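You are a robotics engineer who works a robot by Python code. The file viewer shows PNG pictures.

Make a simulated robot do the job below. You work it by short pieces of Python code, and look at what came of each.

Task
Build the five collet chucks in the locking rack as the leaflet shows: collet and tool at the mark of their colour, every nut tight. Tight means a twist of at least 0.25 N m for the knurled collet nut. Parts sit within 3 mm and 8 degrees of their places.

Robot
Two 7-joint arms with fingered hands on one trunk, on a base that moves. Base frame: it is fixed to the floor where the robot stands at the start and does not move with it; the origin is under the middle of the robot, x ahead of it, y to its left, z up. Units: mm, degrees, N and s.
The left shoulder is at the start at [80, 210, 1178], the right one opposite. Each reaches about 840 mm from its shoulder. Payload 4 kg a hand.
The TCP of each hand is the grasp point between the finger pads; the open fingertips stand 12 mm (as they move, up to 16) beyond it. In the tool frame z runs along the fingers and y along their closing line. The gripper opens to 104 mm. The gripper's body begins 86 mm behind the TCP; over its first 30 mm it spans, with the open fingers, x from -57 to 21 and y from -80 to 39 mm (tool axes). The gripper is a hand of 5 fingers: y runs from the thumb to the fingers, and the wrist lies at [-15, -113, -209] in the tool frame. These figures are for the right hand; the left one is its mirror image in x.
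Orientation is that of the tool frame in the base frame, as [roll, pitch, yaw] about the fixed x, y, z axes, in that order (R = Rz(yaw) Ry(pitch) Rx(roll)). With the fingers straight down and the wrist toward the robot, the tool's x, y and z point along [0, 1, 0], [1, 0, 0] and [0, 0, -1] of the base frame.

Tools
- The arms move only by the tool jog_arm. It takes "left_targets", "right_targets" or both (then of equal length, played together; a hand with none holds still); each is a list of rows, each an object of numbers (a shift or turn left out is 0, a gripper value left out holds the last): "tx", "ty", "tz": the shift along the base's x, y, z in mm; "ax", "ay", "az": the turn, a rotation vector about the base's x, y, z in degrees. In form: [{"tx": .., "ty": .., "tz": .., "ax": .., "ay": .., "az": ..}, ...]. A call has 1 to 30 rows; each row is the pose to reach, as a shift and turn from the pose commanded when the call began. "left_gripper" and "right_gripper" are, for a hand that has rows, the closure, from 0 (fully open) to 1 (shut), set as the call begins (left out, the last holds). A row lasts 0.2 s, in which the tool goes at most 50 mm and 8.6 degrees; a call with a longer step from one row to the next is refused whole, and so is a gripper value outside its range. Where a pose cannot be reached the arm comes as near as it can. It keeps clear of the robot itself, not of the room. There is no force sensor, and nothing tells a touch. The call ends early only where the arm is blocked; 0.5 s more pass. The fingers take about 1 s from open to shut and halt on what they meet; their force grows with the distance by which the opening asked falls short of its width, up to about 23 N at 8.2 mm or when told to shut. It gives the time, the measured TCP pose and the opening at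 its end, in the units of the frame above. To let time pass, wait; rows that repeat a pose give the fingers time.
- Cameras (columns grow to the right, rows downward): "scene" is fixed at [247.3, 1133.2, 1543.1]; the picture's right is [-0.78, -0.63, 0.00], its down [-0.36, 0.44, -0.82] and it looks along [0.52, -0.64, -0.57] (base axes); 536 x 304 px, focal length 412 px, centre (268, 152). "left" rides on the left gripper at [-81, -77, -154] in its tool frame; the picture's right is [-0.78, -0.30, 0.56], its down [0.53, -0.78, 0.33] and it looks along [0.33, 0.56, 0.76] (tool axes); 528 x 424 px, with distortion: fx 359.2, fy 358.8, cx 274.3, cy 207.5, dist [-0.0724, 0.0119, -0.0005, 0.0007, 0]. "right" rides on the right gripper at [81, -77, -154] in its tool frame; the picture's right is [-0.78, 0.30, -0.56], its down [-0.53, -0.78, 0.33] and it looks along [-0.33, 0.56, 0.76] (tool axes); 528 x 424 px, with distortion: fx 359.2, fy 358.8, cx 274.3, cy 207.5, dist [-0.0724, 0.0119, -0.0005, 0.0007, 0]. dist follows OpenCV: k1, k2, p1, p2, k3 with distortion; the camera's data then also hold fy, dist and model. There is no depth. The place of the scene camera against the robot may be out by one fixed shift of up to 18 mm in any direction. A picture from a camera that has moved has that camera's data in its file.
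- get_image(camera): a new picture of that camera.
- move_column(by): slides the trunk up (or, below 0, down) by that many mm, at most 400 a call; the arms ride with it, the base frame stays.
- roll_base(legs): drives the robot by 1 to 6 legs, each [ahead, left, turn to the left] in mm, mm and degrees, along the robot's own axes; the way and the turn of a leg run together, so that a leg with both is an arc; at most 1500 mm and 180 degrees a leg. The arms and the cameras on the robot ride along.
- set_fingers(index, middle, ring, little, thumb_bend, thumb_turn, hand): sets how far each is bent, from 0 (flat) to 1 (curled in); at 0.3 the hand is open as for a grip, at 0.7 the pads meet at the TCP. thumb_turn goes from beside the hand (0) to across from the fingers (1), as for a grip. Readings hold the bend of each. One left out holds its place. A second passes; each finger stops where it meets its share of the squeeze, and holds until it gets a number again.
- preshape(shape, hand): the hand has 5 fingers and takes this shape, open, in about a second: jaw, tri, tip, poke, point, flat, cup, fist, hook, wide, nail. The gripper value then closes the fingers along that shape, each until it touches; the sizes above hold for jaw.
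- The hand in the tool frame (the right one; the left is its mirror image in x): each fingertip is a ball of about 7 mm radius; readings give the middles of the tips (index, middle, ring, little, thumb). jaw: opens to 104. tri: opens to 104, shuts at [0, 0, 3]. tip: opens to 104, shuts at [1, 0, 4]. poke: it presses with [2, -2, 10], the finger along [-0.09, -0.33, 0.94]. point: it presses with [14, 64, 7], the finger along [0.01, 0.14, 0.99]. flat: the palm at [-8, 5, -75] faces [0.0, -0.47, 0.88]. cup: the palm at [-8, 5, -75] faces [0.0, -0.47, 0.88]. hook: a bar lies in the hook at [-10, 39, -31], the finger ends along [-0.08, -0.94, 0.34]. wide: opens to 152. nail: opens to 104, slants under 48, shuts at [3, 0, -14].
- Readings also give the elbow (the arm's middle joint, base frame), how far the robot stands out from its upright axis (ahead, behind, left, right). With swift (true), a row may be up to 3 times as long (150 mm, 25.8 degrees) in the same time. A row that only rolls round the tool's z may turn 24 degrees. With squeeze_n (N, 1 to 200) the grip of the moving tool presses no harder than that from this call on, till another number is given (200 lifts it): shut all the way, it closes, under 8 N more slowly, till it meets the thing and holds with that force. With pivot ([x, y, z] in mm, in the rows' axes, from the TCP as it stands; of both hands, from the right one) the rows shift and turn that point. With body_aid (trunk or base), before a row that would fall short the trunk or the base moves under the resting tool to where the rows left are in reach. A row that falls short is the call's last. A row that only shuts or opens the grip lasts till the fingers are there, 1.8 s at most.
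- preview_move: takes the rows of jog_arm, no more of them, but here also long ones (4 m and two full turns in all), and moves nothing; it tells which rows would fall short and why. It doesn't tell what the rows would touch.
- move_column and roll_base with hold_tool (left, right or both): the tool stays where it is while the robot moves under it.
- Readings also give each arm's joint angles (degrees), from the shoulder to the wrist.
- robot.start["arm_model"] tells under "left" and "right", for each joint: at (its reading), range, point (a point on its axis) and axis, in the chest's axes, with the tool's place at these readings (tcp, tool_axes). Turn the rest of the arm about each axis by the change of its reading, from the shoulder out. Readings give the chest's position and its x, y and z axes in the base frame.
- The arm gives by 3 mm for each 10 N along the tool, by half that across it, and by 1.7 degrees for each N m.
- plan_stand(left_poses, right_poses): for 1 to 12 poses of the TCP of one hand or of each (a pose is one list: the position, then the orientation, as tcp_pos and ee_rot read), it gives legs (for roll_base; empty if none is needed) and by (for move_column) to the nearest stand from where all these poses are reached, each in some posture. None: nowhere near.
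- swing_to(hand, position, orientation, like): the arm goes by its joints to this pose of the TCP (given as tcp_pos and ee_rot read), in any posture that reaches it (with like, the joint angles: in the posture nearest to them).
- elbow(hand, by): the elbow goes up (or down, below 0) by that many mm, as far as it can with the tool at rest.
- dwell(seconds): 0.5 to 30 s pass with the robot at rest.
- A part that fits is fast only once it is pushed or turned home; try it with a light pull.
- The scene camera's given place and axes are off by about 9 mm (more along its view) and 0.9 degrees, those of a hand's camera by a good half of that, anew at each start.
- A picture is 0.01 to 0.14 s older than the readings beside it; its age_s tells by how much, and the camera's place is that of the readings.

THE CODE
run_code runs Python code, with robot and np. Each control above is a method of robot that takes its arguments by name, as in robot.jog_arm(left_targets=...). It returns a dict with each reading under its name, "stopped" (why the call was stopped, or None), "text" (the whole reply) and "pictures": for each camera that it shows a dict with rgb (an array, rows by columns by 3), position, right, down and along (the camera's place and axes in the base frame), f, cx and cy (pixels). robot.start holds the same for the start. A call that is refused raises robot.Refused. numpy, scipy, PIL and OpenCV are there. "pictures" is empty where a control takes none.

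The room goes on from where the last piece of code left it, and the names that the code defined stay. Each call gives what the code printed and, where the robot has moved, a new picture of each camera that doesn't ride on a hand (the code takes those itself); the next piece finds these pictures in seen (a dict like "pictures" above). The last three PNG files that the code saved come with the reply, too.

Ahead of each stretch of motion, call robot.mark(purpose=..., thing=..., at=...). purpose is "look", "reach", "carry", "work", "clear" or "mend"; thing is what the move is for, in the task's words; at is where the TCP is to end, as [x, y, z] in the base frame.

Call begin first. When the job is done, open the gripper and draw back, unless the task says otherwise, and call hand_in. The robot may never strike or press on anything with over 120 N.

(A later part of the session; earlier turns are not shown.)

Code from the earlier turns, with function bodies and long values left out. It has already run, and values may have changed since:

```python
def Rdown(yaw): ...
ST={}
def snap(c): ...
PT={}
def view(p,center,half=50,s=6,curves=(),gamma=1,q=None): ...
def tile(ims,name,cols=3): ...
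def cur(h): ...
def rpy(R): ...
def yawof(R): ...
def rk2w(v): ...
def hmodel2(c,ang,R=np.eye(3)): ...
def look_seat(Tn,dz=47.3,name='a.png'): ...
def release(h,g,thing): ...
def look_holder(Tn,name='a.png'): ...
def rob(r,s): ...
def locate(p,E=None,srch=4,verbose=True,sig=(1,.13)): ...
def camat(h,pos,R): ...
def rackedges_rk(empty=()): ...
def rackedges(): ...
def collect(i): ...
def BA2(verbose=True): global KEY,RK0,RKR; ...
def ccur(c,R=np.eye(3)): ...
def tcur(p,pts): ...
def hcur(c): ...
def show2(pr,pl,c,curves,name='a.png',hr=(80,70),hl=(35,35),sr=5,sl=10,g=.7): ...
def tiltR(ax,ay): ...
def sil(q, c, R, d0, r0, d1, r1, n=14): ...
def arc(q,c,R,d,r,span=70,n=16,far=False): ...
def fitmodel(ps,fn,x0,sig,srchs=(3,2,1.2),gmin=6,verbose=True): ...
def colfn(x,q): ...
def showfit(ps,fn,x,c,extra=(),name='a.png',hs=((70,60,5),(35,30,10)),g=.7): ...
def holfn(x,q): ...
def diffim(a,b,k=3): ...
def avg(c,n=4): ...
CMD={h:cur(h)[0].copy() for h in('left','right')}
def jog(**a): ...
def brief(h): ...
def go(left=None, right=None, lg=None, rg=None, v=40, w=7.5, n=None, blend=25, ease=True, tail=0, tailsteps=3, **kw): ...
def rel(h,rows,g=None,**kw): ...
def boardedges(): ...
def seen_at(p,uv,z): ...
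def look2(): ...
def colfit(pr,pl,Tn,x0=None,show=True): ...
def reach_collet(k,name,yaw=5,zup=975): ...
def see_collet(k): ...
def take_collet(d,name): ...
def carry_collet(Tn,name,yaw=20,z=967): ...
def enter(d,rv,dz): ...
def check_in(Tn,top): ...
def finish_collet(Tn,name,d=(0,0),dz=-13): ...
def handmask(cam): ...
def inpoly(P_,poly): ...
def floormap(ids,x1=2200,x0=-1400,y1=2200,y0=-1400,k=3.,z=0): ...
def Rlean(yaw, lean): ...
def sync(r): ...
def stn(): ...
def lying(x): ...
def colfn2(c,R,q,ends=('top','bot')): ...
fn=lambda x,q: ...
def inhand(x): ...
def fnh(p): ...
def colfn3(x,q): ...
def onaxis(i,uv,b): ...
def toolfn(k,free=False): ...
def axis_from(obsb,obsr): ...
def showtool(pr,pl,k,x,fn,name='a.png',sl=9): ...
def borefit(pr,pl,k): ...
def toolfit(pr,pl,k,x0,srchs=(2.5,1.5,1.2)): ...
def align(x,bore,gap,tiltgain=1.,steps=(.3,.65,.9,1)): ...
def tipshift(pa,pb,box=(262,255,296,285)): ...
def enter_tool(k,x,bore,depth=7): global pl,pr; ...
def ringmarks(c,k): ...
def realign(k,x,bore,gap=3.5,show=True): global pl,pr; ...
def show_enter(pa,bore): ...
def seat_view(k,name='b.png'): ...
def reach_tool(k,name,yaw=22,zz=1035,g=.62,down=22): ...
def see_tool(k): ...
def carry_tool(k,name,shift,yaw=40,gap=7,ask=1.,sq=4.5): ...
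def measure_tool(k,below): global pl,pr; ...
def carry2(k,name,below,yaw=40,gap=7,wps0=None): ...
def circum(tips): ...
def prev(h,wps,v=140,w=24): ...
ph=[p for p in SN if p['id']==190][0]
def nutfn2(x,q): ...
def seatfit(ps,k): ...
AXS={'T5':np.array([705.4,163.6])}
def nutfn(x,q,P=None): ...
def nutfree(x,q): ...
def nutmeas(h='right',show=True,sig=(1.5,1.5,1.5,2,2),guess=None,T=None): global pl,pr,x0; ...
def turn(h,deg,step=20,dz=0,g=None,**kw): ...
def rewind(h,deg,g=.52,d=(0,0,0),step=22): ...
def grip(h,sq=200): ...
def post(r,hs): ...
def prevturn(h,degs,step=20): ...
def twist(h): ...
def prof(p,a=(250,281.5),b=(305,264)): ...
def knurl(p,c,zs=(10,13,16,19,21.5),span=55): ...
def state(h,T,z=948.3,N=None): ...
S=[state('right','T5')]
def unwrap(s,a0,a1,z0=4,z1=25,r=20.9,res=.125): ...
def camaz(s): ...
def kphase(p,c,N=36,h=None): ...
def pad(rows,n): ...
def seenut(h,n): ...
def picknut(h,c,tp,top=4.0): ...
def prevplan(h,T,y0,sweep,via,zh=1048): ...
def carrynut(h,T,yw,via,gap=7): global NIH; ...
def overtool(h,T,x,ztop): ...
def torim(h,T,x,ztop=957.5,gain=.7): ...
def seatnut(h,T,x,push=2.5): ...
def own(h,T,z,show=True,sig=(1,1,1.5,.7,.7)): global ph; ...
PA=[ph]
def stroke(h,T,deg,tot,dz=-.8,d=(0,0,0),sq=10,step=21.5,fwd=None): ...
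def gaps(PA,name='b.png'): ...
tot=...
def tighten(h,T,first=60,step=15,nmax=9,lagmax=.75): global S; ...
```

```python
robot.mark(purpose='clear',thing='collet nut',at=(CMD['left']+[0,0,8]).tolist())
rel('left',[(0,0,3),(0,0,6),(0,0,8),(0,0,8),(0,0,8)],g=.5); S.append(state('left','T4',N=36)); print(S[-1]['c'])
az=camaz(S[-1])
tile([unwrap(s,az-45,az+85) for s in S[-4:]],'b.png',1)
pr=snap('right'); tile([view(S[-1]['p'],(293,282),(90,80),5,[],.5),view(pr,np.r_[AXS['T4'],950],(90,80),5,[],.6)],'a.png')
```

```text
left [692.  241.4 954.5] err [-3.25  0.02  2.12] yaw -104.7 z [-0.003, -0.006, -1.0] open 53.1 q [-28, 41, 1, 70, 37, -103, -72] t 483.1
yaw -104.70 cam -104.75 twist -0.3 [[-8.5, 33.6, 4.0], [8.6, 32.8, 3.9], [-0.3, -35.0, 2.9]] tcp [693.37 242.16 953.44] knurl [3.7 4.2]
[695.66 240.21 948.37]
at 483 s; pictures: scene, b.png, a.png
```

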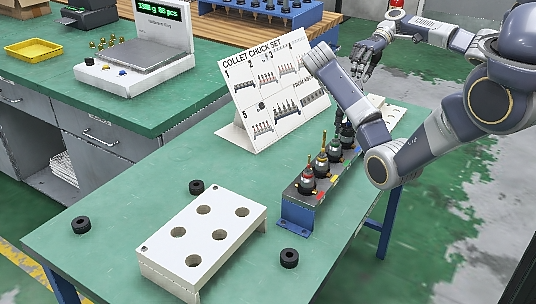

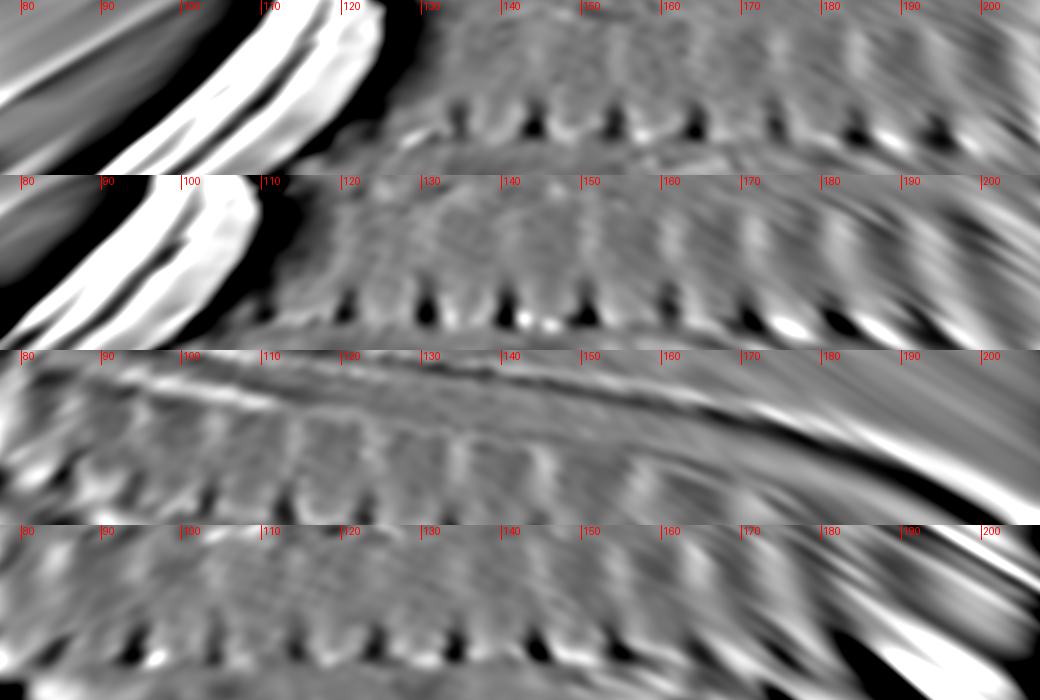

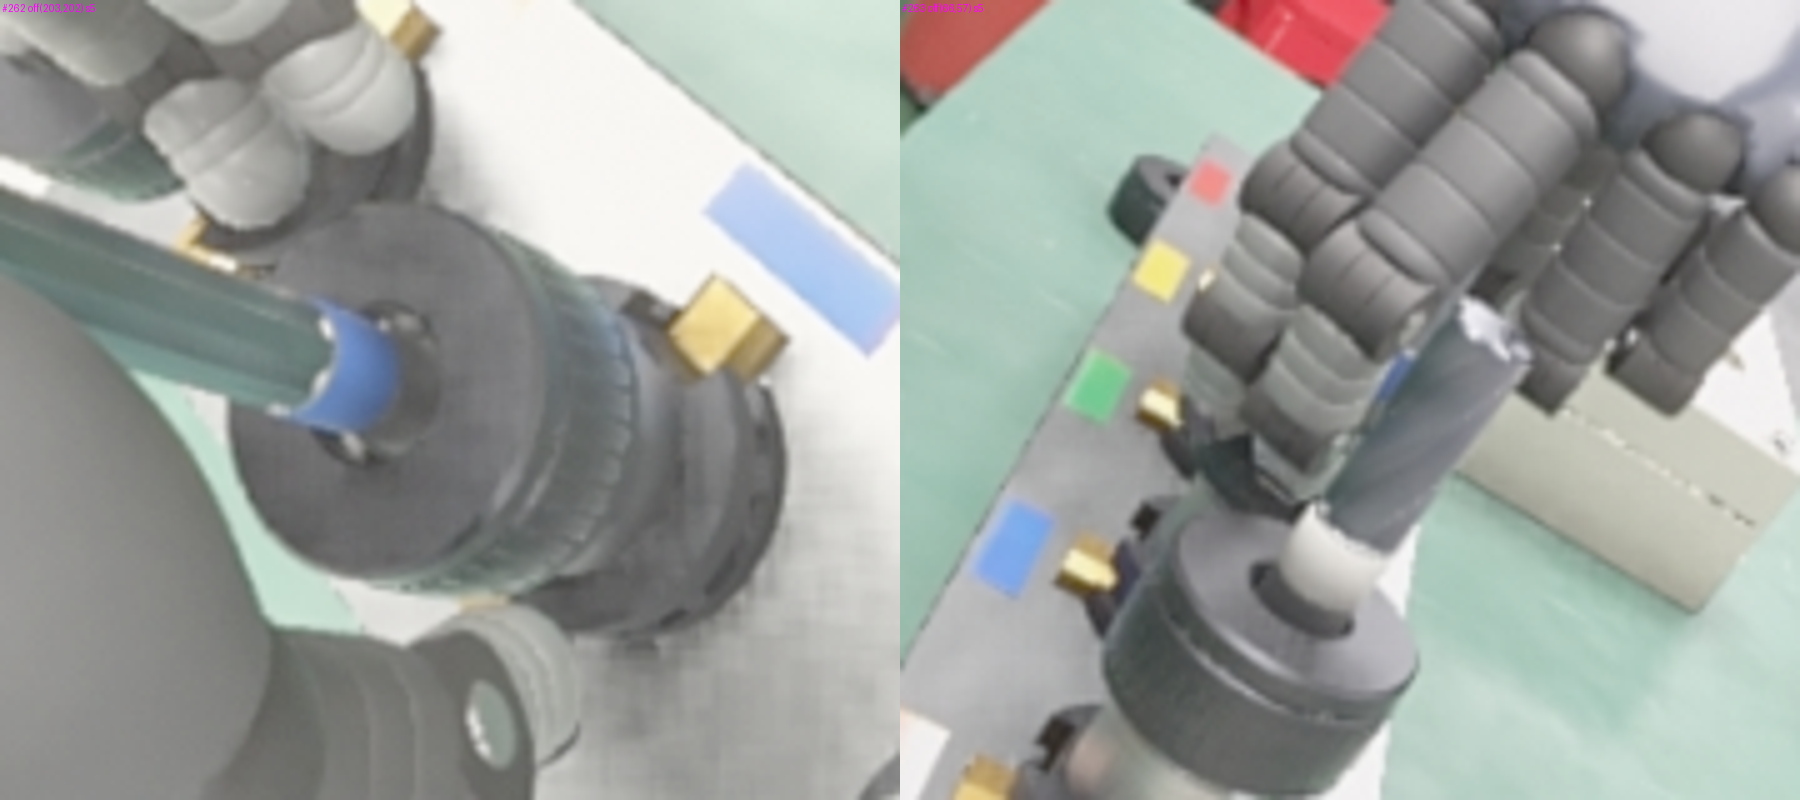

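```python
p0=CMD['left']; nB=PT['nB']
for y in(0,10,20): prev('left',[([p0[0],p0[1],1042],None),([790,380,1040],-50),([nB[0],nB[1],900],y),([nB[0],nB[1],815],y)])
for h,pos,y in(('left',np.r_[PT['nC'][:2],817],0),('left',np.r_[PT['nC'][:2],817],-30),('left',np.r_[PT['nC'][:2],817],30)):
    r=robot.plan_stand(left_poses=[list(map(float,pos))+[float(a) for a in rpy(Rdown(y))]]); print(y,r['text'][:300])
```

```text
6 every row is in reach
left fingertips at the last pose, as now bent (base frame): [[984.0, 573.0, 812.0], [983.0, 589.0, 811.0], [943.0, 606.0, 871.0], [942.0, 617.0, 878.0], [915.0, 581.0, 813.0]]
6 every row is in reach
left fingertips at the last pose, as now bent (base frame): [[985.0, 579.0, 812.0], [981.0, 594.0, 811.0], [939.0, 604.0, 871.0], [936.0, 615.0, 878.0], [915.0, 575.0, 813.0]]
7 every row is in reach
left fingertips at the last pose, as now bent (base frame): [[984.0, 585.0, 812.0], [978.0, 599.0, 811.0], [935.0, 602.0, 871.0], [930.0, 612.0, 878.0], [917.0, 569.0, 813.0]]
0 legs: [[300.0, 150.0, 0.0]]
by: 0.0
-30 legs: [[300.0, 150.0, 0.0]]
by: -100.0
30 legs: [[300.0, 75.0, 0.0]]
by: 0.0
at 483 s; pictures: scene
```

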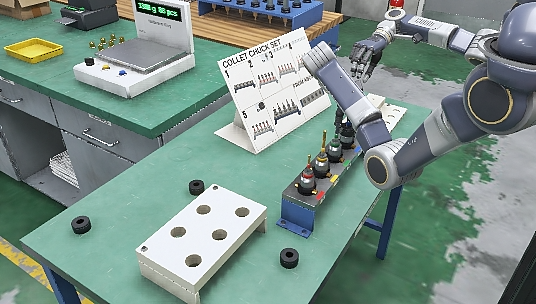

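```python
t=np.r_[nB[:2]+[2,.8],818]
robot.mark(purpose='reach',thing='collet nut',at=t.tolist())
go(left=[([p0[0]+1,p0[1],1046],None),([790,380,1040],-55),([t[0],t[1],905],10),([t[0],t[1],866],10)],lg=.47,v=42,blend=20,tail=18)
c,tp=seenut('left',nB)
```

```text
left [951.9 582.3 848.4] err [-1.36  0.03  0.4 ] yaw 9.9 z [-0.002, 0.003, -1.0] open 54.3 q [-3, 53, 15, 29, -12, -45, 0] t 488.2
fit [950.82 582.96 823.31  -0.01   0.  ] inl [(77, 122)]
tcp [951.49 583.3  849.36] shift [ -0.67  -0.34 -26.06]
at 488 s; pictures: scene, a.png
```

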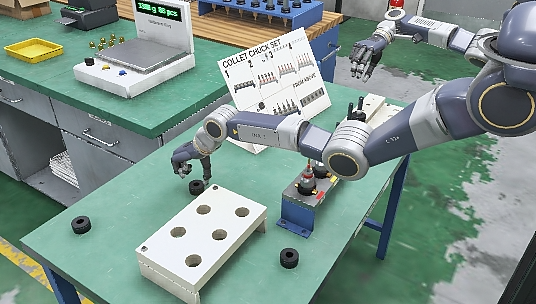

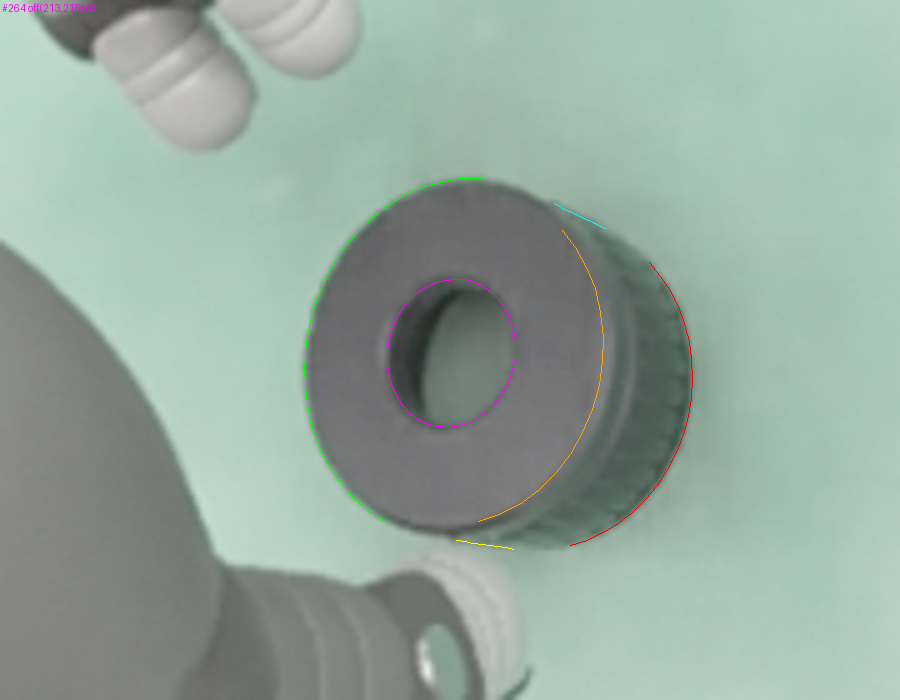

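```python
picknut('left',c,tp)
p0=CMD['left']
for y0,sw in((70,235),(80,245),(85,255),(90,265),(100,270)): prevplan('left','T3',y0,sw,[([p0[0]-10,p0[1],1000],None)],zh=1025)
```

```text
left [951.2 581.9 818.6] err [-1.39 -0.03  0.65] yaw 9.8 z [-0.002, 0.003, -1.0] open 54.3 q [-2, 54, 14, 21, -13, -38, 1] t 490.1
left [950.8 582.  818.1] err [-1.79  0.07  0.15] yaw 9.9 z [-0.004, 0.003, -1.0] open 36.7 q [-2, 54, 14, 21, -13, -38, 1] t 491.4
[[-9.2, 22.9, 3.6], [8.5, 23.9, 2.9], [25.5, -6.9, -57.4], [35.6, -8.0, -63.1], [-0.3, -26.7, 2.4]] (array([ 1.02, -0.86]), np.float64(25.86924363970809))
70 235 15 every row is in reach
80 245 15 every row is in reach
85 255 16 every row is in reach
90 265 17 left hand would fall short: row 17 (row 17: joint 6, 7 at its end (1 is at the shoulder); short by 1.0 mm and 17.0 degrees; another posture of the arm reaches the last pose; with body_aid the robot looks for a place from which the
100 270 17 every row is in reach
at 491 s; pictures: scene
```

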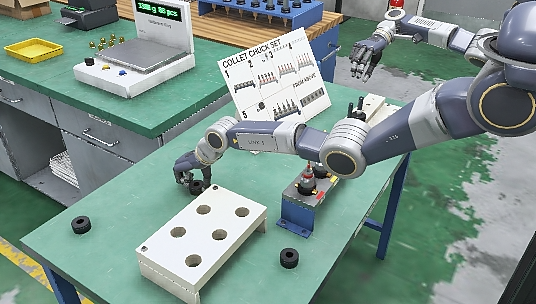

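```python
AXS['T3']=np.array([687.3,317.2])
x=carrynut('left','T3',95,[([p0[0]-8,p0[1]-3,900],None),([800,385,1030],62)]); print('off axis',x[:2]-AXS['T3'])
```

```text
left [ 687.6  316.8 1021.4] err [-1.64 -1.35  1.4 ] yaw 95.1 z [-0.0, 0.002, -1.0] open 34.0 q [-75, 67, 62, 66, -94, -111, 97] t 496.3
[[-9.7, 22.6, 4.4], [9.0, 23.6, 4.1], [24.9, -3.7, -66.1], [37.5, -4.6, -70.9], [-1.0, -26.1, 2.6]] (array([ 0.92, -0.63]), np.float64(25.54211105781753))
fit [ 688.86  316.3  1023.79    0.98   -1.86] inl [(87, 122), (9, 52)]
tcp [ 689.25  316.38 1019.97] err [ 0.01 -1.78 -0.02] nut in hand [ 0.41 -0.03 -3.82]
off axis [ 1.56 -0.9 ]
at 496 s; pictures: scene, a.png
```

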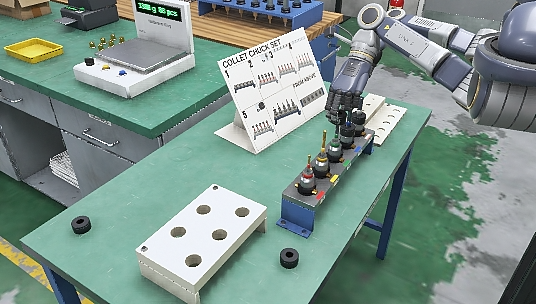

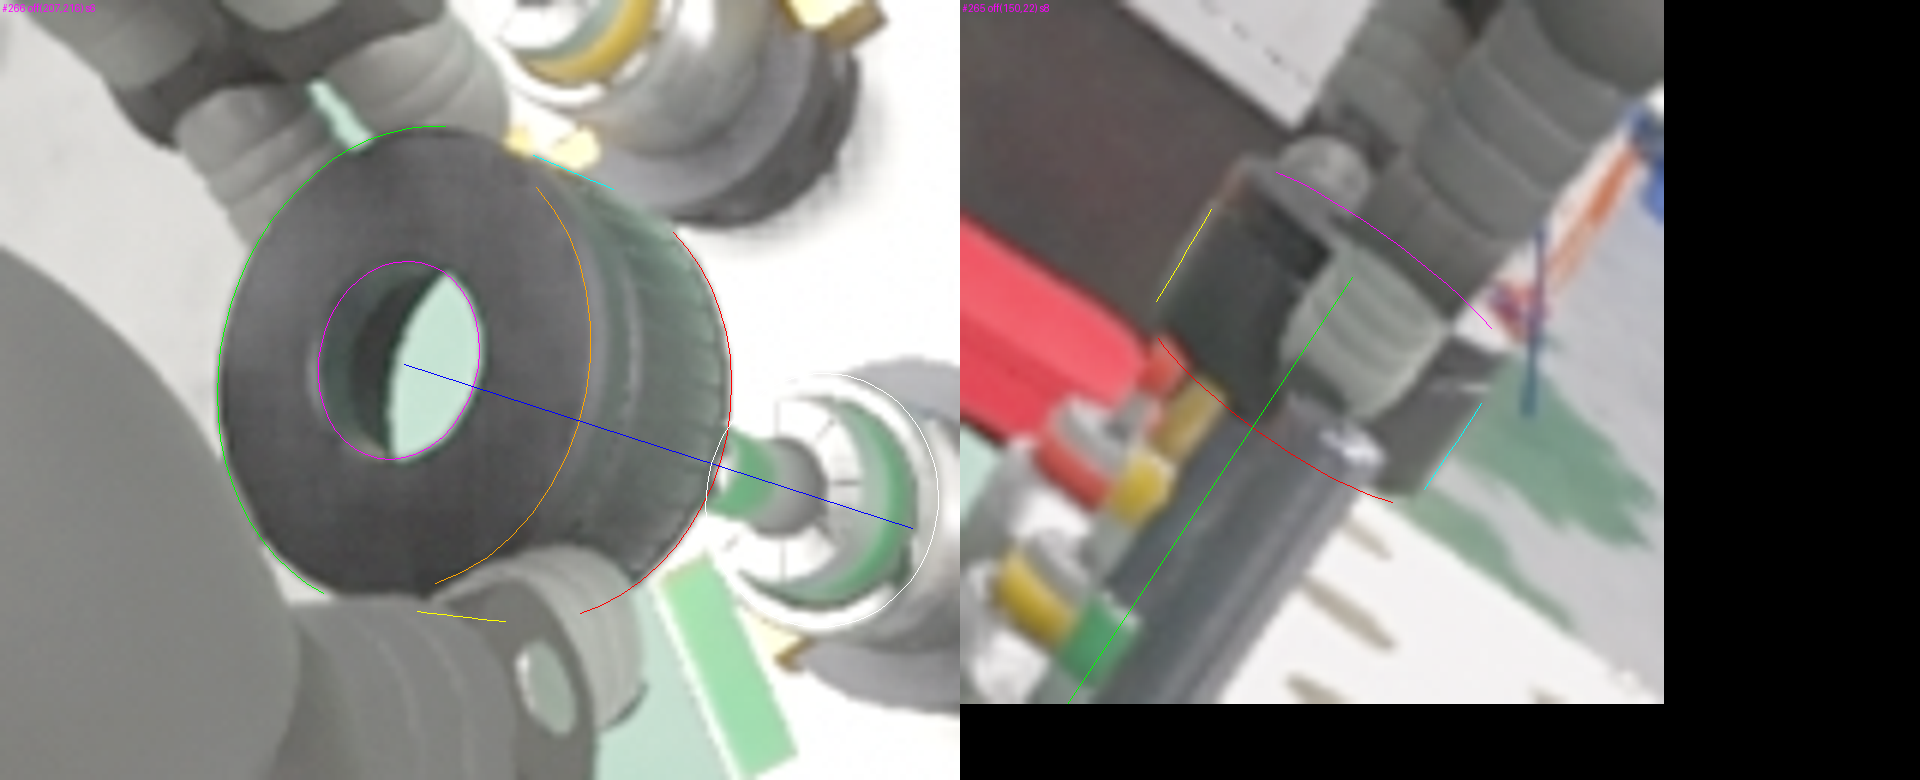

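```python
NIH=np.array([.4,0,-4.0])
def downnut(h,T,x,ztop=957.5):
    d=AXS[T]-x[:2]; dz=ztop-x[2]; zs=[-5,-12,-19,-27]; rest=dz+27; n=int(np.ceil(-rest/11))+1
    zs+=[-27+rest*(1-(1-(i+1)/n)**1.5) for i in range(n)]
    rel(h,[(d[0]*min(1,.7+i),d[1]*min(1,.7+i),z) for i,z in enumerate(zs)]); print(ST[h+'_fingertips'])
    x=own(h,T,ztop,sig=(1.5,1.5,1,1.5,1.5)); print('off axis',x[:2]-AXS[T]); return x
x=downnut('left','T3',x)
```

```text
left [687.5 318.4 953.5] err [-0.18 -0.65 -0.2 ] yaw 95.1 z [-0.0, 0.003, -1.0] open 34.6 q [-77, 64, 73, 62, -96, -102, 103] t 498.4
[[-9.7, 22.6, 4.4], [8.9, 23.6, 3.5], [24.9, -3.7, -66.1], [37.5, -4.6, -70.9], [-1.0, -26.1, 2.6]]
fit [687.39 318.9  957.44   0.07  -1.99] inl [(60, 122)]
tcp [688.04 318.69 953.62] err [ 0.36 -0.37 -0.09] nut in hand [ 0.63  0.27 -3.82]
off axis [0.09 1.7 ]
at 498 s; pictures: scene, a.png
```

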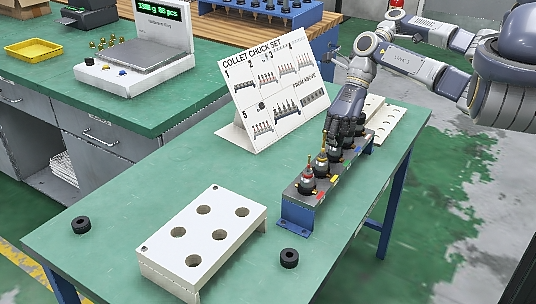

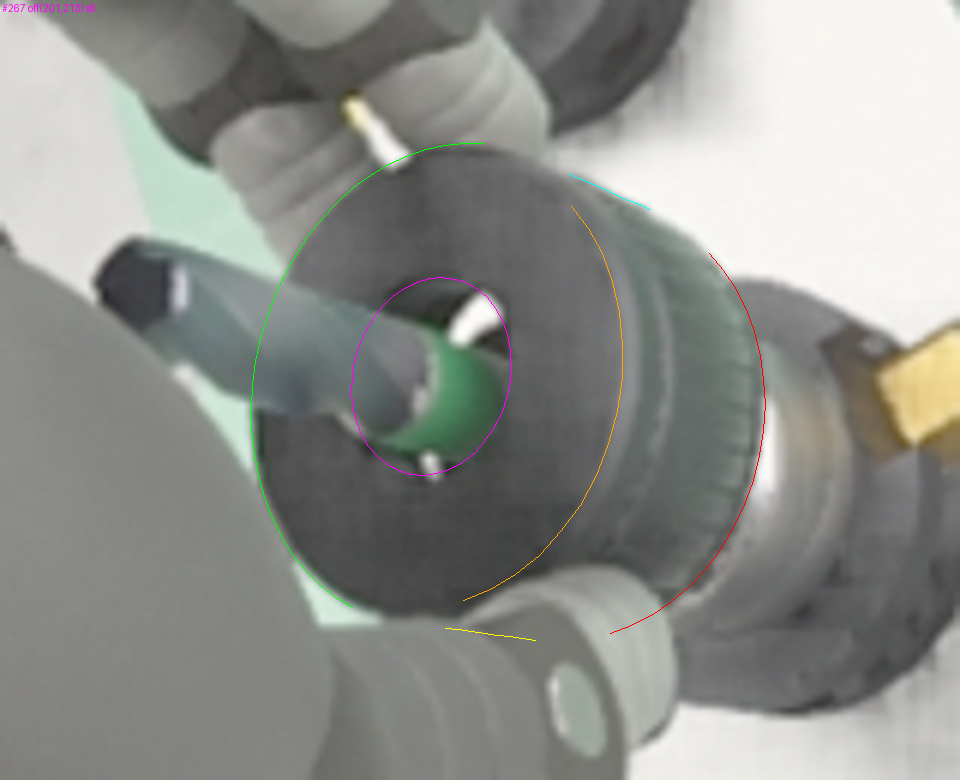

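```python
dz=954.4-x[2]-2.8
rel('left',[(-.6,-1.5,dz*.25),(-.6,-1.5,dz*.55),(-.6,-1.5,dz*.8),(-.6,-1.5,dz)]); print(ST['left_fingertips'])
x=own('left','T3',954.4,sig=(1.5,1.5,1.5,1.5,1.5)); PA=[ph]
prevturn('left',[-260,260],23.7)
```

```text
left [686.2 318.3 949.9] err [-0.88  0.75  2.04] yaw 95.1 z [-0.0, 0.003, -1.0] open 34.7 q [-77, 64, 73, 62, -95, -102, 104] t 499.4
[[-9.7, 22.6, 4.4], [9.4, 22.9, 3.6], [24.9, -3.7, -66.1], [37.5, -4.6, -70.9], [-0.9, -26.5, 3.1]]
fit [686.75 317.8  954.18  -0.59   0.25] inl [(55, 122)]
tcp [686.82 317.81 949.77] err [-0.26  0.26  1.91] nut in hand [ 0.07  0.01 -4.4 ]
[-260, 260] 22 every row is in reach
at 499 s; pictures: scene, a.png
```

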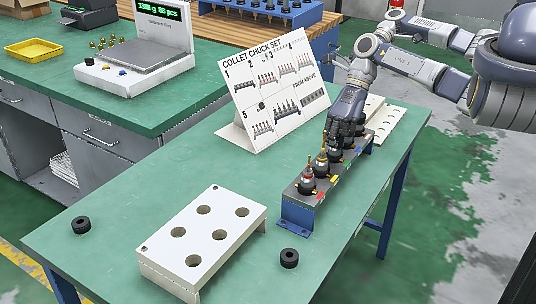

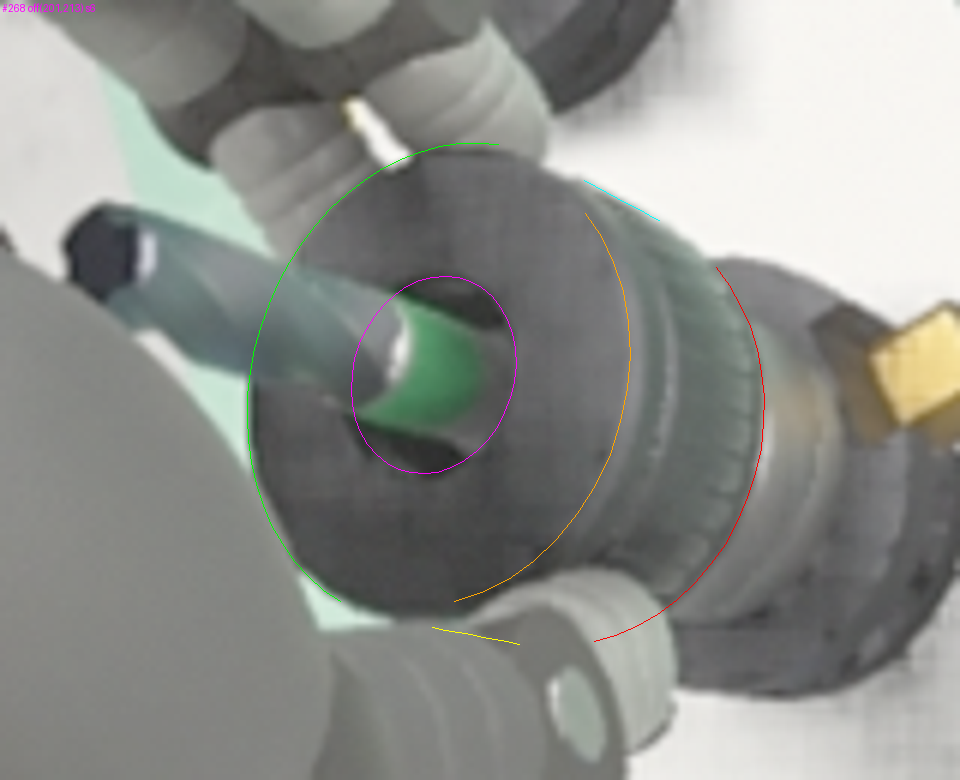

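```python
robot.mark(purpose='work',thing='collet nut',at=cur('left')[0].tolist())
turn('left',-260,20,dz=-.8); tot=260; print('twist',twist('left'))
prevturn('left',[260,-260],23.7)
def stroke(h,T,deg,tot,dz=-.8,d=(0,0,0),sq=10,step=21.7,fwd=None):
    y0=yawof(cur(h)[1]); rewind(h,deg,d=d,step=23.7); y1=yawof(cur(h)[1])
    if abs((y1-y0-deg+180)%360-180)>5: print('rewind short'); return None
    grip(h,sq); x=own(h,T,954.3-tot/240,show=False); PA.append(ph)
    if x[2]>954.3-tot/240+1.2: print('not sinking?'); return None
    return turn(h,-(fwd or deg),step,dz=dz)
lag=stroke('left','T3',260,tot,dz=-1); tot+=260*(lag is not None); print(tot,twist('left')); gaps(PA)
```

```text
left [685.5 317.5 947.3] err [-1.58 -0.05  0.24] yaw -164.9 z [-0.004, 0.002, -1.0] open 33.6 q [-7, 60, -50, 48, 74, -116, -119] t 503.6
turn lag 0.0 [[-9.7, 22.6, 4.4], [9.2, 23.3, 3.5], [24.9, -3.7, -66.1], [37.5, -4.6, -70.9], [-0.9, -26.5, 3.1]]
twist -0.65
[260, -260] 22 every row is in reach
left [686.  316.3 948.2] err [-1.08 -1.25  1.14] yaw 95.3 z [0.01, 0.001, -1.0] open 49.8 q [-68, 52, 45, 62, -70, -116, 106] t 508.2
left [686.5 318.3 948. ] err [-0.58  0.75  0.94] yaw 95.2 z [0.007, -0.001, -1.0] open 33.8 q [-68, 52, 45, 62, -70, -116, 106] t 509.8
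[[-9.4, 23.5, 2.9], [9.0, 24.0, 5.0], [25.4, -6.5, -61.6], [36.9, -7.8, -67.5], [0.0, -26.4, 2.6]] (array([ 0.46, -0.48]), np.float64(25.9257708099294))
fit [687.37 318.43 953.    -0.23  -0.07] inl [(61, 122)]
tcp [687.49 317.44 948.15] err [ 0.41 -0.11  1.08] nut in hand [-0.01  0.99 -4.85]
left [686.5 316.7 947.6] err [-0.58 -0.85  1.54] yaw -165.0 z [-0.007, 0.005, -1.0] open 33.1 q [-7, 60, -51, 48, 74, -116, -119] t 513.1
turn lag -0.2 [[-9.4, 23.5, 2.9], [8.7, 22.6, 4.3], [25.2, -4.4, -66.1], [37.3, -6.3, -71.7], [0.0, -26.4, 2.6]]
520 0.35000000000000053
at 513 s; pictures: scene, b.png
```

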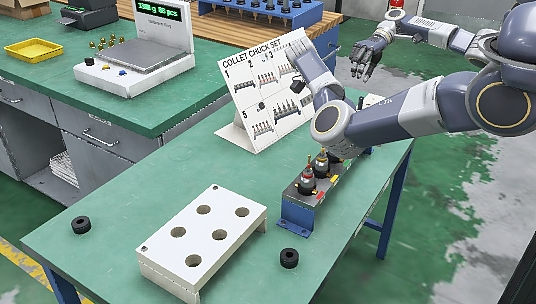

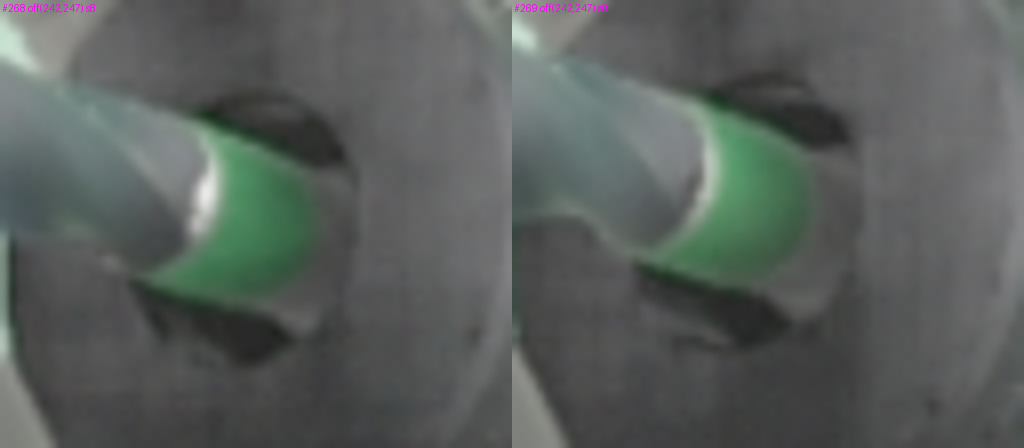

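```python
for i in range(3):
    lag=stroke('left','T3',260,tot,dz=-1.05)
    if lag is None: break
    tot+=260; print('TOTAL',tot,'twist',twist('left'))
    if lag>.5 or abs(twist('left'))>2.5: break
gaps(PA)
```

```text
left [684.6 317.2 947.1] err [-2.48 -0.35  1.04] yaw 95.0 z [-0.0, 0.003, -1.0] open 49.5 q [-68, 52, 45, 62, -70, -116, 106] t 517.9
left [684.9 316.8 946.9] err [-2.18 -0.75  0.84] yaw 94.9 z [-0.0, 0.003, -1.0] open 35.2 q [-68, 52, 45, 62, -70, -116, 106] t 519.2
[[-9.2, 24.4, 4.1], [8.9, 24.4, 4.1], [25.0, -7.2, -60.2], [35.3, -7.0, -66.3], [-0.1, -25.4, 2.7]] (array([-0.15,  0.32]), np.float64(25.722337752566453))
fit [686.16 318.62 951.98  -0.33  -0.4 ] inl [(55, 122)]
tcp [686.97 317.41 946.35] err [-0.11 -0.15  0.28] nut in hand [ 0.7   1.28 -5.63]
left [686.4 316.  946. ] err [-0.68 -1.55  0.99] yaw -164.8 z [-0.001, 0.009, -1.0] open 33.6 q [-7, 60, -52, 48, 75, -115, -119] t 523.3
turn lag 0.3 [[-9.2, 24.4, 4.1], [8.9, 24.4, 4.1], [24.4, -3.8, -65.7], [37.4, -5.3, -70.2], [0.4, -26.3, 2.5]]
TOTAL 780 twist 0.5499999999999995
left [685.4 315.9 945.3] err [-1.68 -1.65  0.29] yaw 95.1 z [0.004, 0.009, -1.0] open 49.3 q [-68, 51, 44, 62, -70, -116, 107] t 528.0
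left [684.4 316.5 945. ] err [-2.68 -1.05 -0.01] yaw 95.2 z [0.003, 0.007, -1.0] open 35.0 q [-68, 51, 44, 62, -70, -116, 107] t 530.0
[[-9.0, 25.3, 4.0], [9.1, 24.4, 4.0], [24.7, -6.1, -64.4], [35.6, -5.9, -70.0], [-0.2, -24.9, 3.2]] (array([-1.15,  0.81]), np.float64(25.722941404428045))
fit [686.87 318.15 951.26  -0.22  -0.33] inl [(65, 122)]
tcp [686.23 316.67 945.25] err [-0.85 -0.88  0.24] nut in hand [-0.8   1.44 -5.99]
left [685.3 318.  944.7] err [-1.78  0.45  0.74] yaw -165.0 z [-0.007, 0.005, -1.0] open 34.4 q [-8, 60, -51, 48, 74, -115, -120] t 533.3
turn lag -0.2 [[-9.0, 24.1, 4.6], [9.1, 24.4, 4.0], [24.7, -5.0, -65.5], [37.2, -5.8, -71.5], [-0.2, -24.9, 3.2]]
TOTAL 1040 twist -0.24999999999999983
left [686.6 315.7 945.8] err [-0.48 -1.85  1.84] yaw 95.1 z [0.007, 0.002, -1.0] open 49.5 q [-68, 51, 45, 62, -70, -115, 107] t 538.1
left [686.6 315.7 945.3] err [-0.48 -1.85  1.34] yaw 95.0 z [0.007, 0.004, -1.0] open 34.7 q [-68, 51, 45, 62, -70, -115, 107] t 539.6
[[-9.1, 24.8, 4.2], [9.6, 24.2, 4.0], [25.0, -6.1, -60.4], [36.8, -6.7, -66.8], [0.3, -24.1, 2.9]] (array([-0.5,  1.1]), np.float64(25.212257582730953))
fit [686.33 317.4  949.97   0.1   -0.56] inl [(64, 122)]
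tcp [687.   316.05 945.4 ] err [-0.08 -1.5   1.44] nut in hand [ 0.51  1.41 -4.57]
left [685.7 315.8 945. ] err [-1.38 -1.75  2.09] yaw -164.6 z [-0.006, 0.004, -1.0] open 33.0 q [-8, 60, -50, 48, 73, -116, -120] t 543.2
turn lag 0.4 [[-8.1, 23.9, 4.2], [8.6, 23.2, 4.0], [24.2, -4.2, -64.7], [37.0, -4.7, -71.6], [0.0, -26.2, 2.5]]
TOTAL 1300 twist -0.25
at 543 s; pictures: scene, b.png
```

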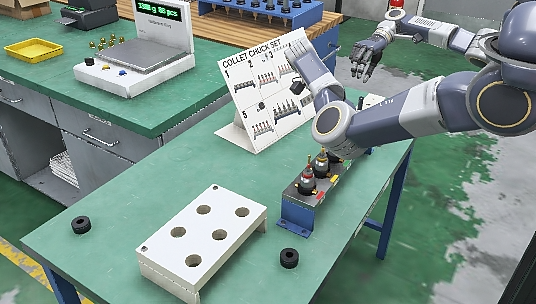

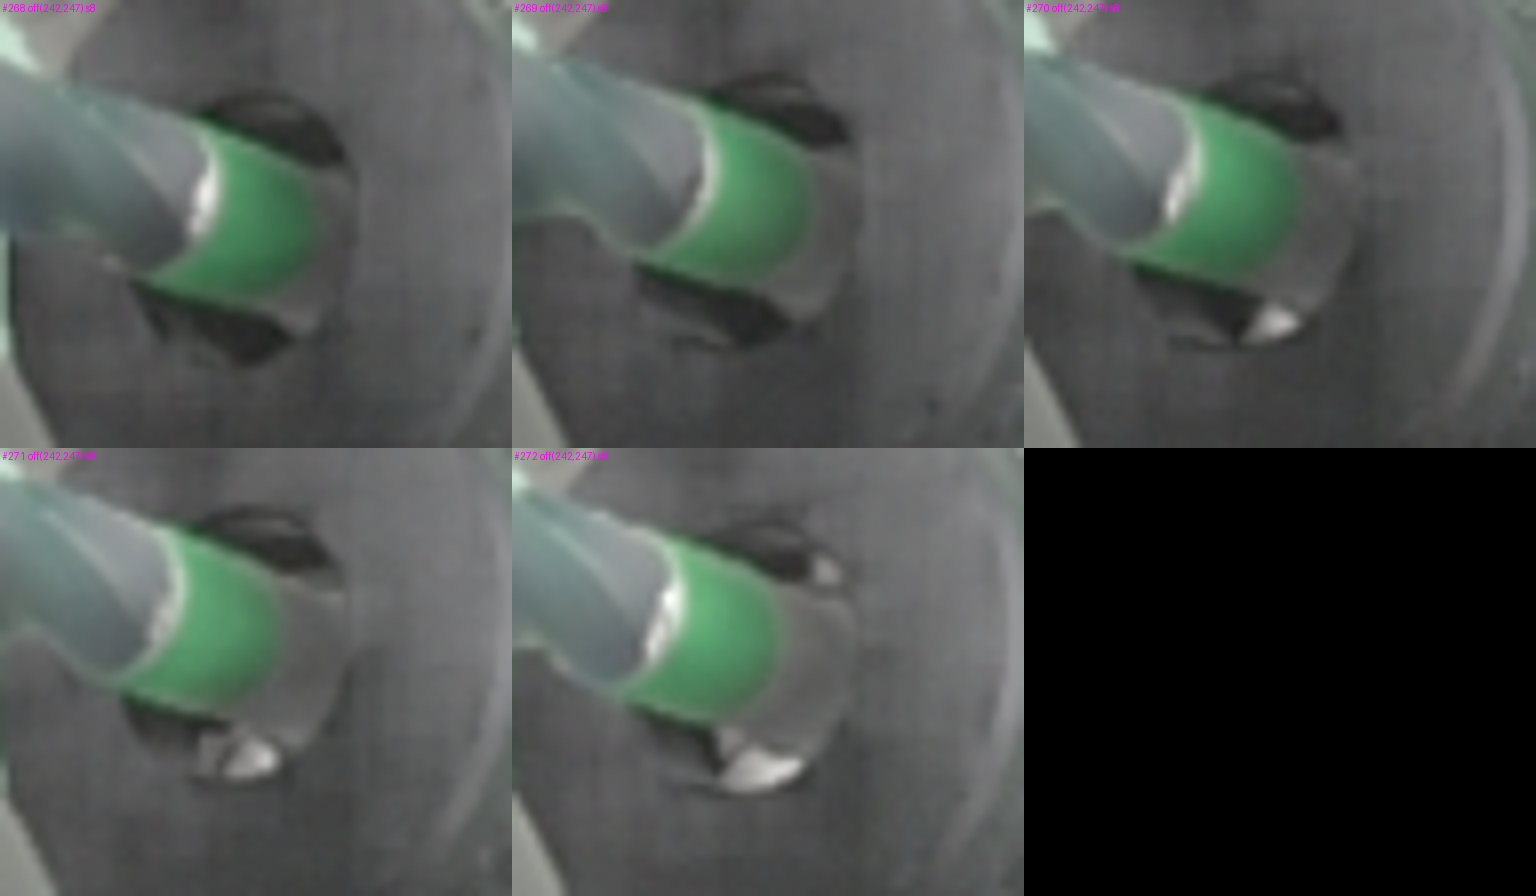

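```python
def tighten(h,T,first=60,step=13,nmax=8,lagmax=.85,dz=0):
    global S
    S=[state(h,T,N=36)]; a=0; lags=[0]
    for i in range(nmax):
        d=first if i==0 else step; n=max(2,int(np.ceil(d/21.7)))
        rel(h,[(0,0,dz*(j+1)/n*(i==0),0,0,-d*(j+1)/n) for j in range(n)]); a+=d
        S.append(state(h,T,N=36)); lags.append((S[-1]['yaw']-S[0]['yaw']+a+180)%360-180)
        print('   turned',a,'lag %.2f'%lags[-1])
        if (lags[-1]>=lagmax and i>0) or abs(S[-1]['tw']-S[0]['tw'])>5 or ST[h+'_opening']<26: break
    tile([view(s['p'],(255 if h=='right' else 293,282),(70,65),4,[],.5) for s in S[-6:]],'a.png')
    return a
rewind('left',260,d=(0,.3,-.6),step=23.7); grip('left',200)
a=tighten('left','T3',first=175,step=13,nmax=7,dz=-.7)
```

```text
left [685.8 317.3 942. ] err [-1.28 -0.55 -0.31] yaw 95.3 z [-0.0, 0.002, -1.0] open 49.9 q [-68, 51, 44, 61, -70, -116, 107] t 548.0
left [685.9 316.3 942.8] err [-1.18 -1.55  0.49] yaw 95.2 z [-0.002, 0.002, -1.0] open 34.7 q [-68, 51, 44, 61, -70, -116, 107] t 549.1
[[-9.3, 26.2, 4.4], [9.1, 25.0, 4.5], [25.6, -6.7, -58.5], [35.4, -7.8, -63.9], [0.1, -23.8, 2.5]] (array([-1.66,  1.75]), np.float64(25.61383129913202))
yaw 95.20 cam 95.07 twist 0.2 [[-9.3, 26.2, 4.4], [9.1, 25.0, 4.5], [0.1, -23.8, 2.5]] tcp [686.88 316.33 942.54] knurl [0.6 7.5]
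left [685.7 317.5 942.6] err [-1.38 -0.35  0.99] yaw -80.1 z [-0.007, -0.001, -1.0] open 30.5 q [-47, 32, 40, 90, 16, -105, -70] t 551.4
yaw -80.10 cam -80.12 twist -1.2 [[-8.9, 22.6, 4.2], [9.0, 23.0, 4.0], [-1.2, -24.6, 2.9]] tcp [686.51 318.1  942.47] knurl [3.3 4.2]
   turned 175 lag -0.30
left [685.4 317.5 942.8] err [-1.68 -0.35  1.19] yaw -92.9 z [-0.005, 0.0, -1.0] open 29.7 q [-44, 36, 38, 84, 17, -111, -82] t 552.2
yaw -92.90 cam -92.88 twist -1.2 [[-8.9, 22.6, 4.2], [9.0, 23.0, 4.0], [-1.2, -24.6, 2.9]] tcp [686.53 318.27 942.46] knurl [4.2 0.7]
   turned 188 lag -0.10
left [685.5 317.1 942.9] err [-1.58 -0.75  1.29] yaw -105.7 z [-0.008, 0.002, -1.0] open 29.7 q [-37, 38, 29, 77, 21, -115, -89] t 553.1
yaw -105.70 cam -105.87 twist -1.9 [[-8.9, 22.6, 4.2], [9.0, 23.0, 4.0], [-1.9, -24.4, 3.2]] tcp [686.76 318.05 942.7 ] knurl [3.6 9.5]
   turned 201 lag 0.10
left [686.5 317.7 942. ] err [-0.58 -0.15  0.39] yaw -118.5 z [-0.008, 0.007, -1.0] open 30.7 q [-21, 39, 3, 70, 37, -116, -91] t 554.1
yaw -118.50 cam -118.66 twist -3.1 [[-8.4, 24.0, 4.0], [10.9, 23.5, 4.1], [-1.9, -24.4, 3.2]] tcp [686.6  318.3  942.45] knurl [3.2 8.5]
   turned 214 lag 0.30
left [686.3 317.6 941.8] err [-0.78 -0.25  0.19] yaw -131.5 z [-0.006, 0.003, -1.0] open 31.0 q [-12, 44, -15, 63, 50, -115, -96] t 554.9
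yaw -131.50 cam -131.59 twist -3.1 [[-8.5, 23.2, 4.6], [10.9, 23.5, 4.1], [-1.9, -24.4, 3.2]] tcp [686.57 318.27 942.58] knurl [2.6 7.7]
   turned 227 lag 0.30
left [685.7 317.7 941.4] err [-1.38 -0.15 -0.21] yaw -144.1 z [-0.008, 0.007, -1.0] open 30.6 q [-8, 50, -30, 57, 60, -115, -104] t 555.9
yaw -144.10 cam -144.08 twist -3.0 [[-6.7, 22.9, 4.0], [10.9, 23.5, 4.1], [-0.9, -24.6, 2.4]] tcp [686.37 318.46 942.64] knurl [3.1 6. ]
   turned 240 lag 0.70
left [685.4 317.8 941.2] err [-1.68 -0.05 -0.41] yaw -157.0 z [-0.006, 0.005, -1.0] open 31.3 q [-7, 56, -43, 51, 68, -115, -113] t 556.7
yaw -157.00 cam -157.06 twist -3.3 [[-6.7, 22.9, 4.0], [8.1, 22.6, 3.7], [-2.6, -25.2, 3.3]] tcp [686.21 318.43 942.4 ] knurl [2.6 5.3]
   turned 253 lag 0.80
at 557 s; pictures: scene, a.png
```

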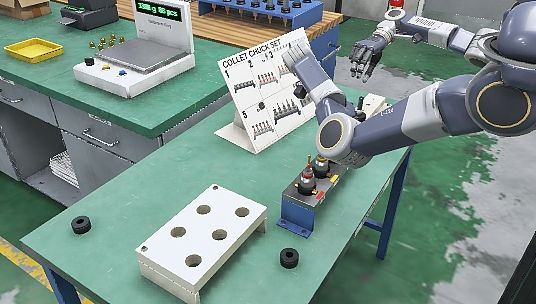

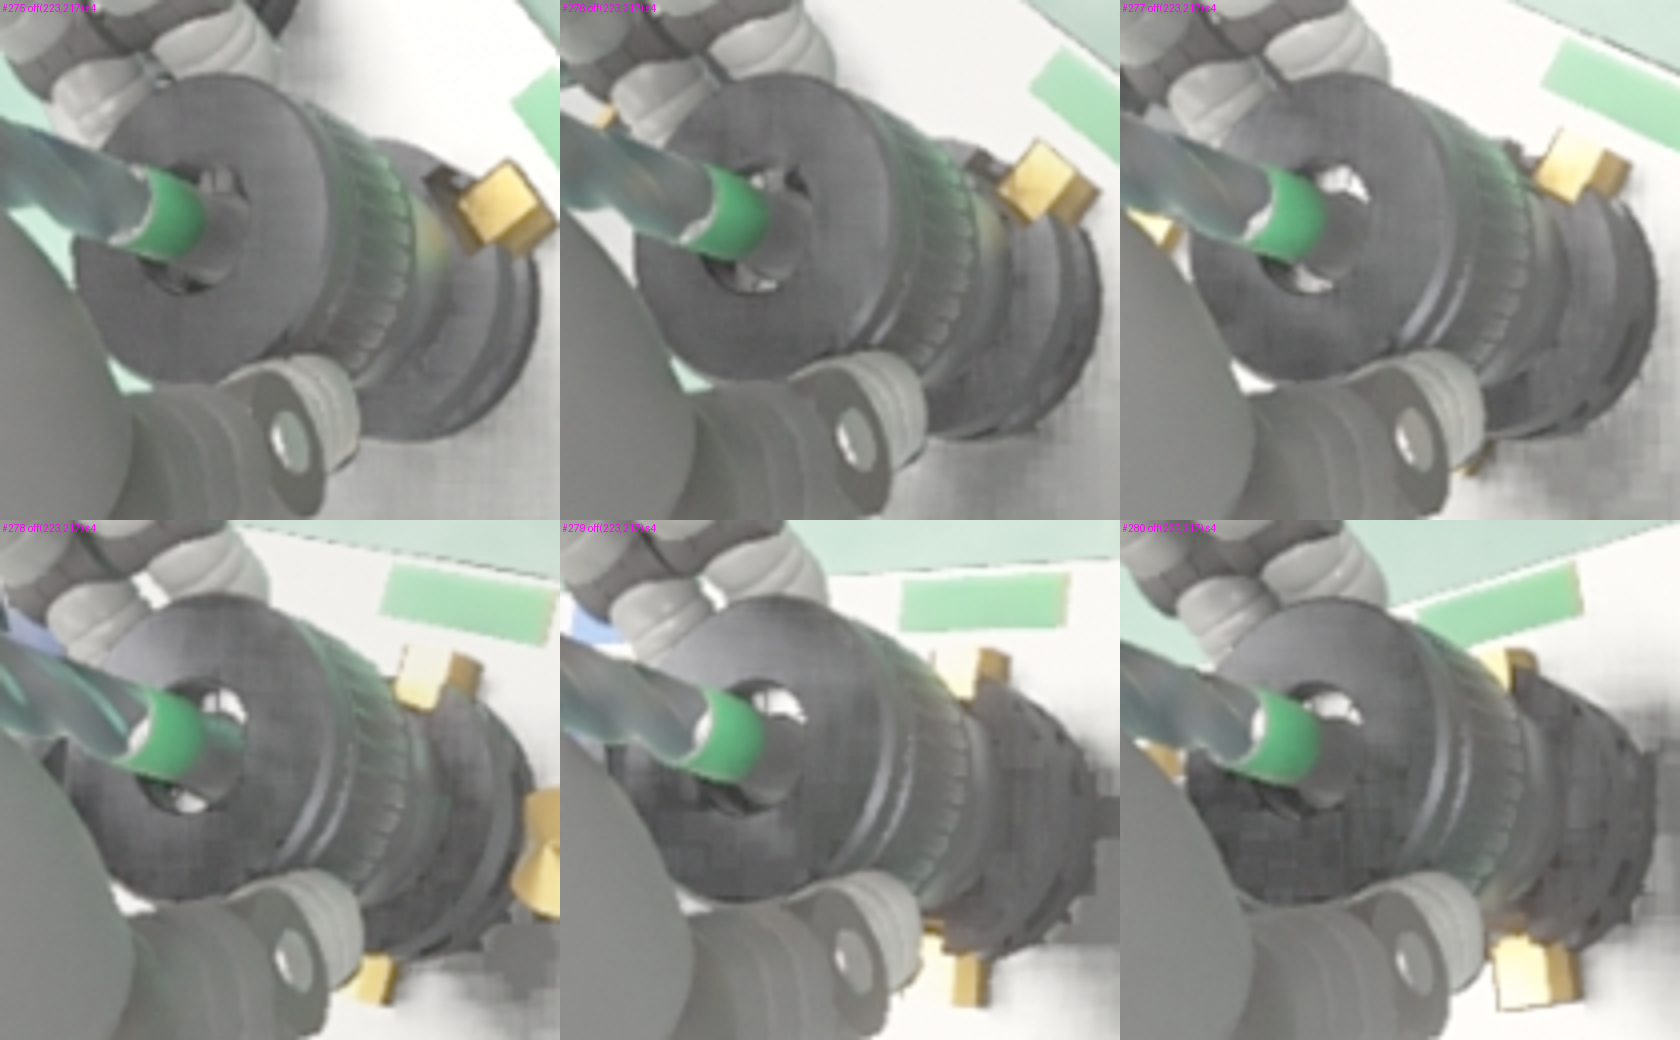

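```python
def letgo(h,T):
    release(h,.5,'collet nut'); S.append(state(h,T,N=36)); b=S[-2]['yaw']-S[-1]['yaw']
    print('spring back %.2f deg -> %.2f N m'%(b,b/1.7),'cam %.2f'%(S[-2]['yawcam']-S[-1]['yawcam'])); return b/1.7
letgo('left','T3')
p0=CMD['left']; nD=PT['nD']
for y in(-110,-90,-60,-30,0): print(y); prev('left',[([p0[0],p0[1],1036],None),([610,480,1030],(y-157)/2),([nD[0],nD[1],900],y),([nD[0],nD[1],815],y)])
```

```text
left [684.3 316.1 942.7] err [-2.78 -1.75  1.09] yaw -157.8 z [-0.006, 0.005, -1.0] open 51.7 q [-8, 56, -43, 51, 68, -116, -114] t 558.2
yaw -157.80 cam -157.79 twist 0.6 [[-9.8, 32.4, 4.4], [7.8, 32.8, 3.6], [-0.4, -35.1, 3.0]] tcp [685.97 317.53 942.67] knurl [2.5 6.2]
spring back 0.80 deg -> 0.47 N m cam 0.73
-110
4 every row is in reach
left fingertips at the last pose, as now bent (base frame): [[587.0, 590.0, 811.0], [603.0, 583.0, 811.0], [632.0, 615.0, 872.0], [644.0, 610.0, 879.0], [619.0, 650.0, 813.0]]
-90
5 every row is in reach
left fingertips at the last pose, as now bent (base frame): [[597.0, 585.0, 811.0], [614.0, 584.0, 811.0], [631.0, 623.0, 872.0], [643.0, 623.0, 879.0], [607.0, 652.0, 813.0]]
-60
6 every row is in reach
left fingertips at the last pose, as now bent (base frame): [[615.0, 584.0, 811.0], [630.0, 592.0, 811.0], [625.0, 635.0, 872.0], [635.0, 641.0, 879.0], [589.0, 647.0, 813.0]]
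-30
7 every row is in reach
left fingertips at the last pose, as now bent (base frame): [[630.0, 593.0, 811.0], [639.0, 607.0, 811.0], [613.0, 642.0, 872.0], [619.0, 652.0, 879.0], [576.0, 634.0, 813.0]]
0
8 every row is in reach
left fingertips at the last pose, as now bent (base frame): [[639.0, 608.0, 811.0], [640.0, 625.0, 811.0], [600.0, 642.0, 872.0], [600.0, 654.0, 879.0], [572.0, 617.0, 813.0]]
at 558 s; pictures: scene
```

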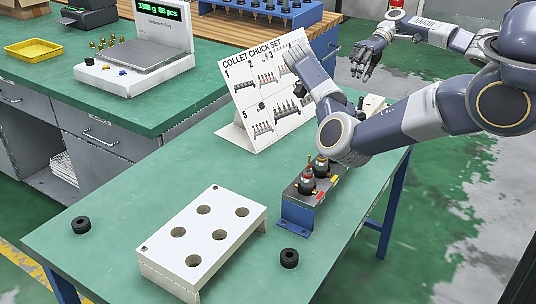

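```python
t=np.r_[nD[:2]+[1.5,.3],818]
robot.mark(purpose='reach',thing='collet nut',at=t.tolist())
go(left=[([p0[0],p0[1],1044],None),([640,470,1044],-105),([t[0],t[1]-12,985],-50),([t[0],t[1],900],-35),([t[0],t[1],866],-35)],lg=.47,v=42,blend=22,tail=18)
c,tp=seenut('left',nD)
```

```text
left [607.8 616.2 851.6] err [-1.91 -1.56  3.6 ] yaw -35.1 z [-0.005, 0.008, -1.0] open 54.2 q [92, 2, -59, 101, 37, -90, -70] t 563.3
fit [607.63 616.11 822.79  -0.03   0.01] inl [(94, 122)]
tcp [606.43 615.79 850.11] shift [  1.2    0.32 -27.32]
at 563 s; pictures: scene, a.png
```

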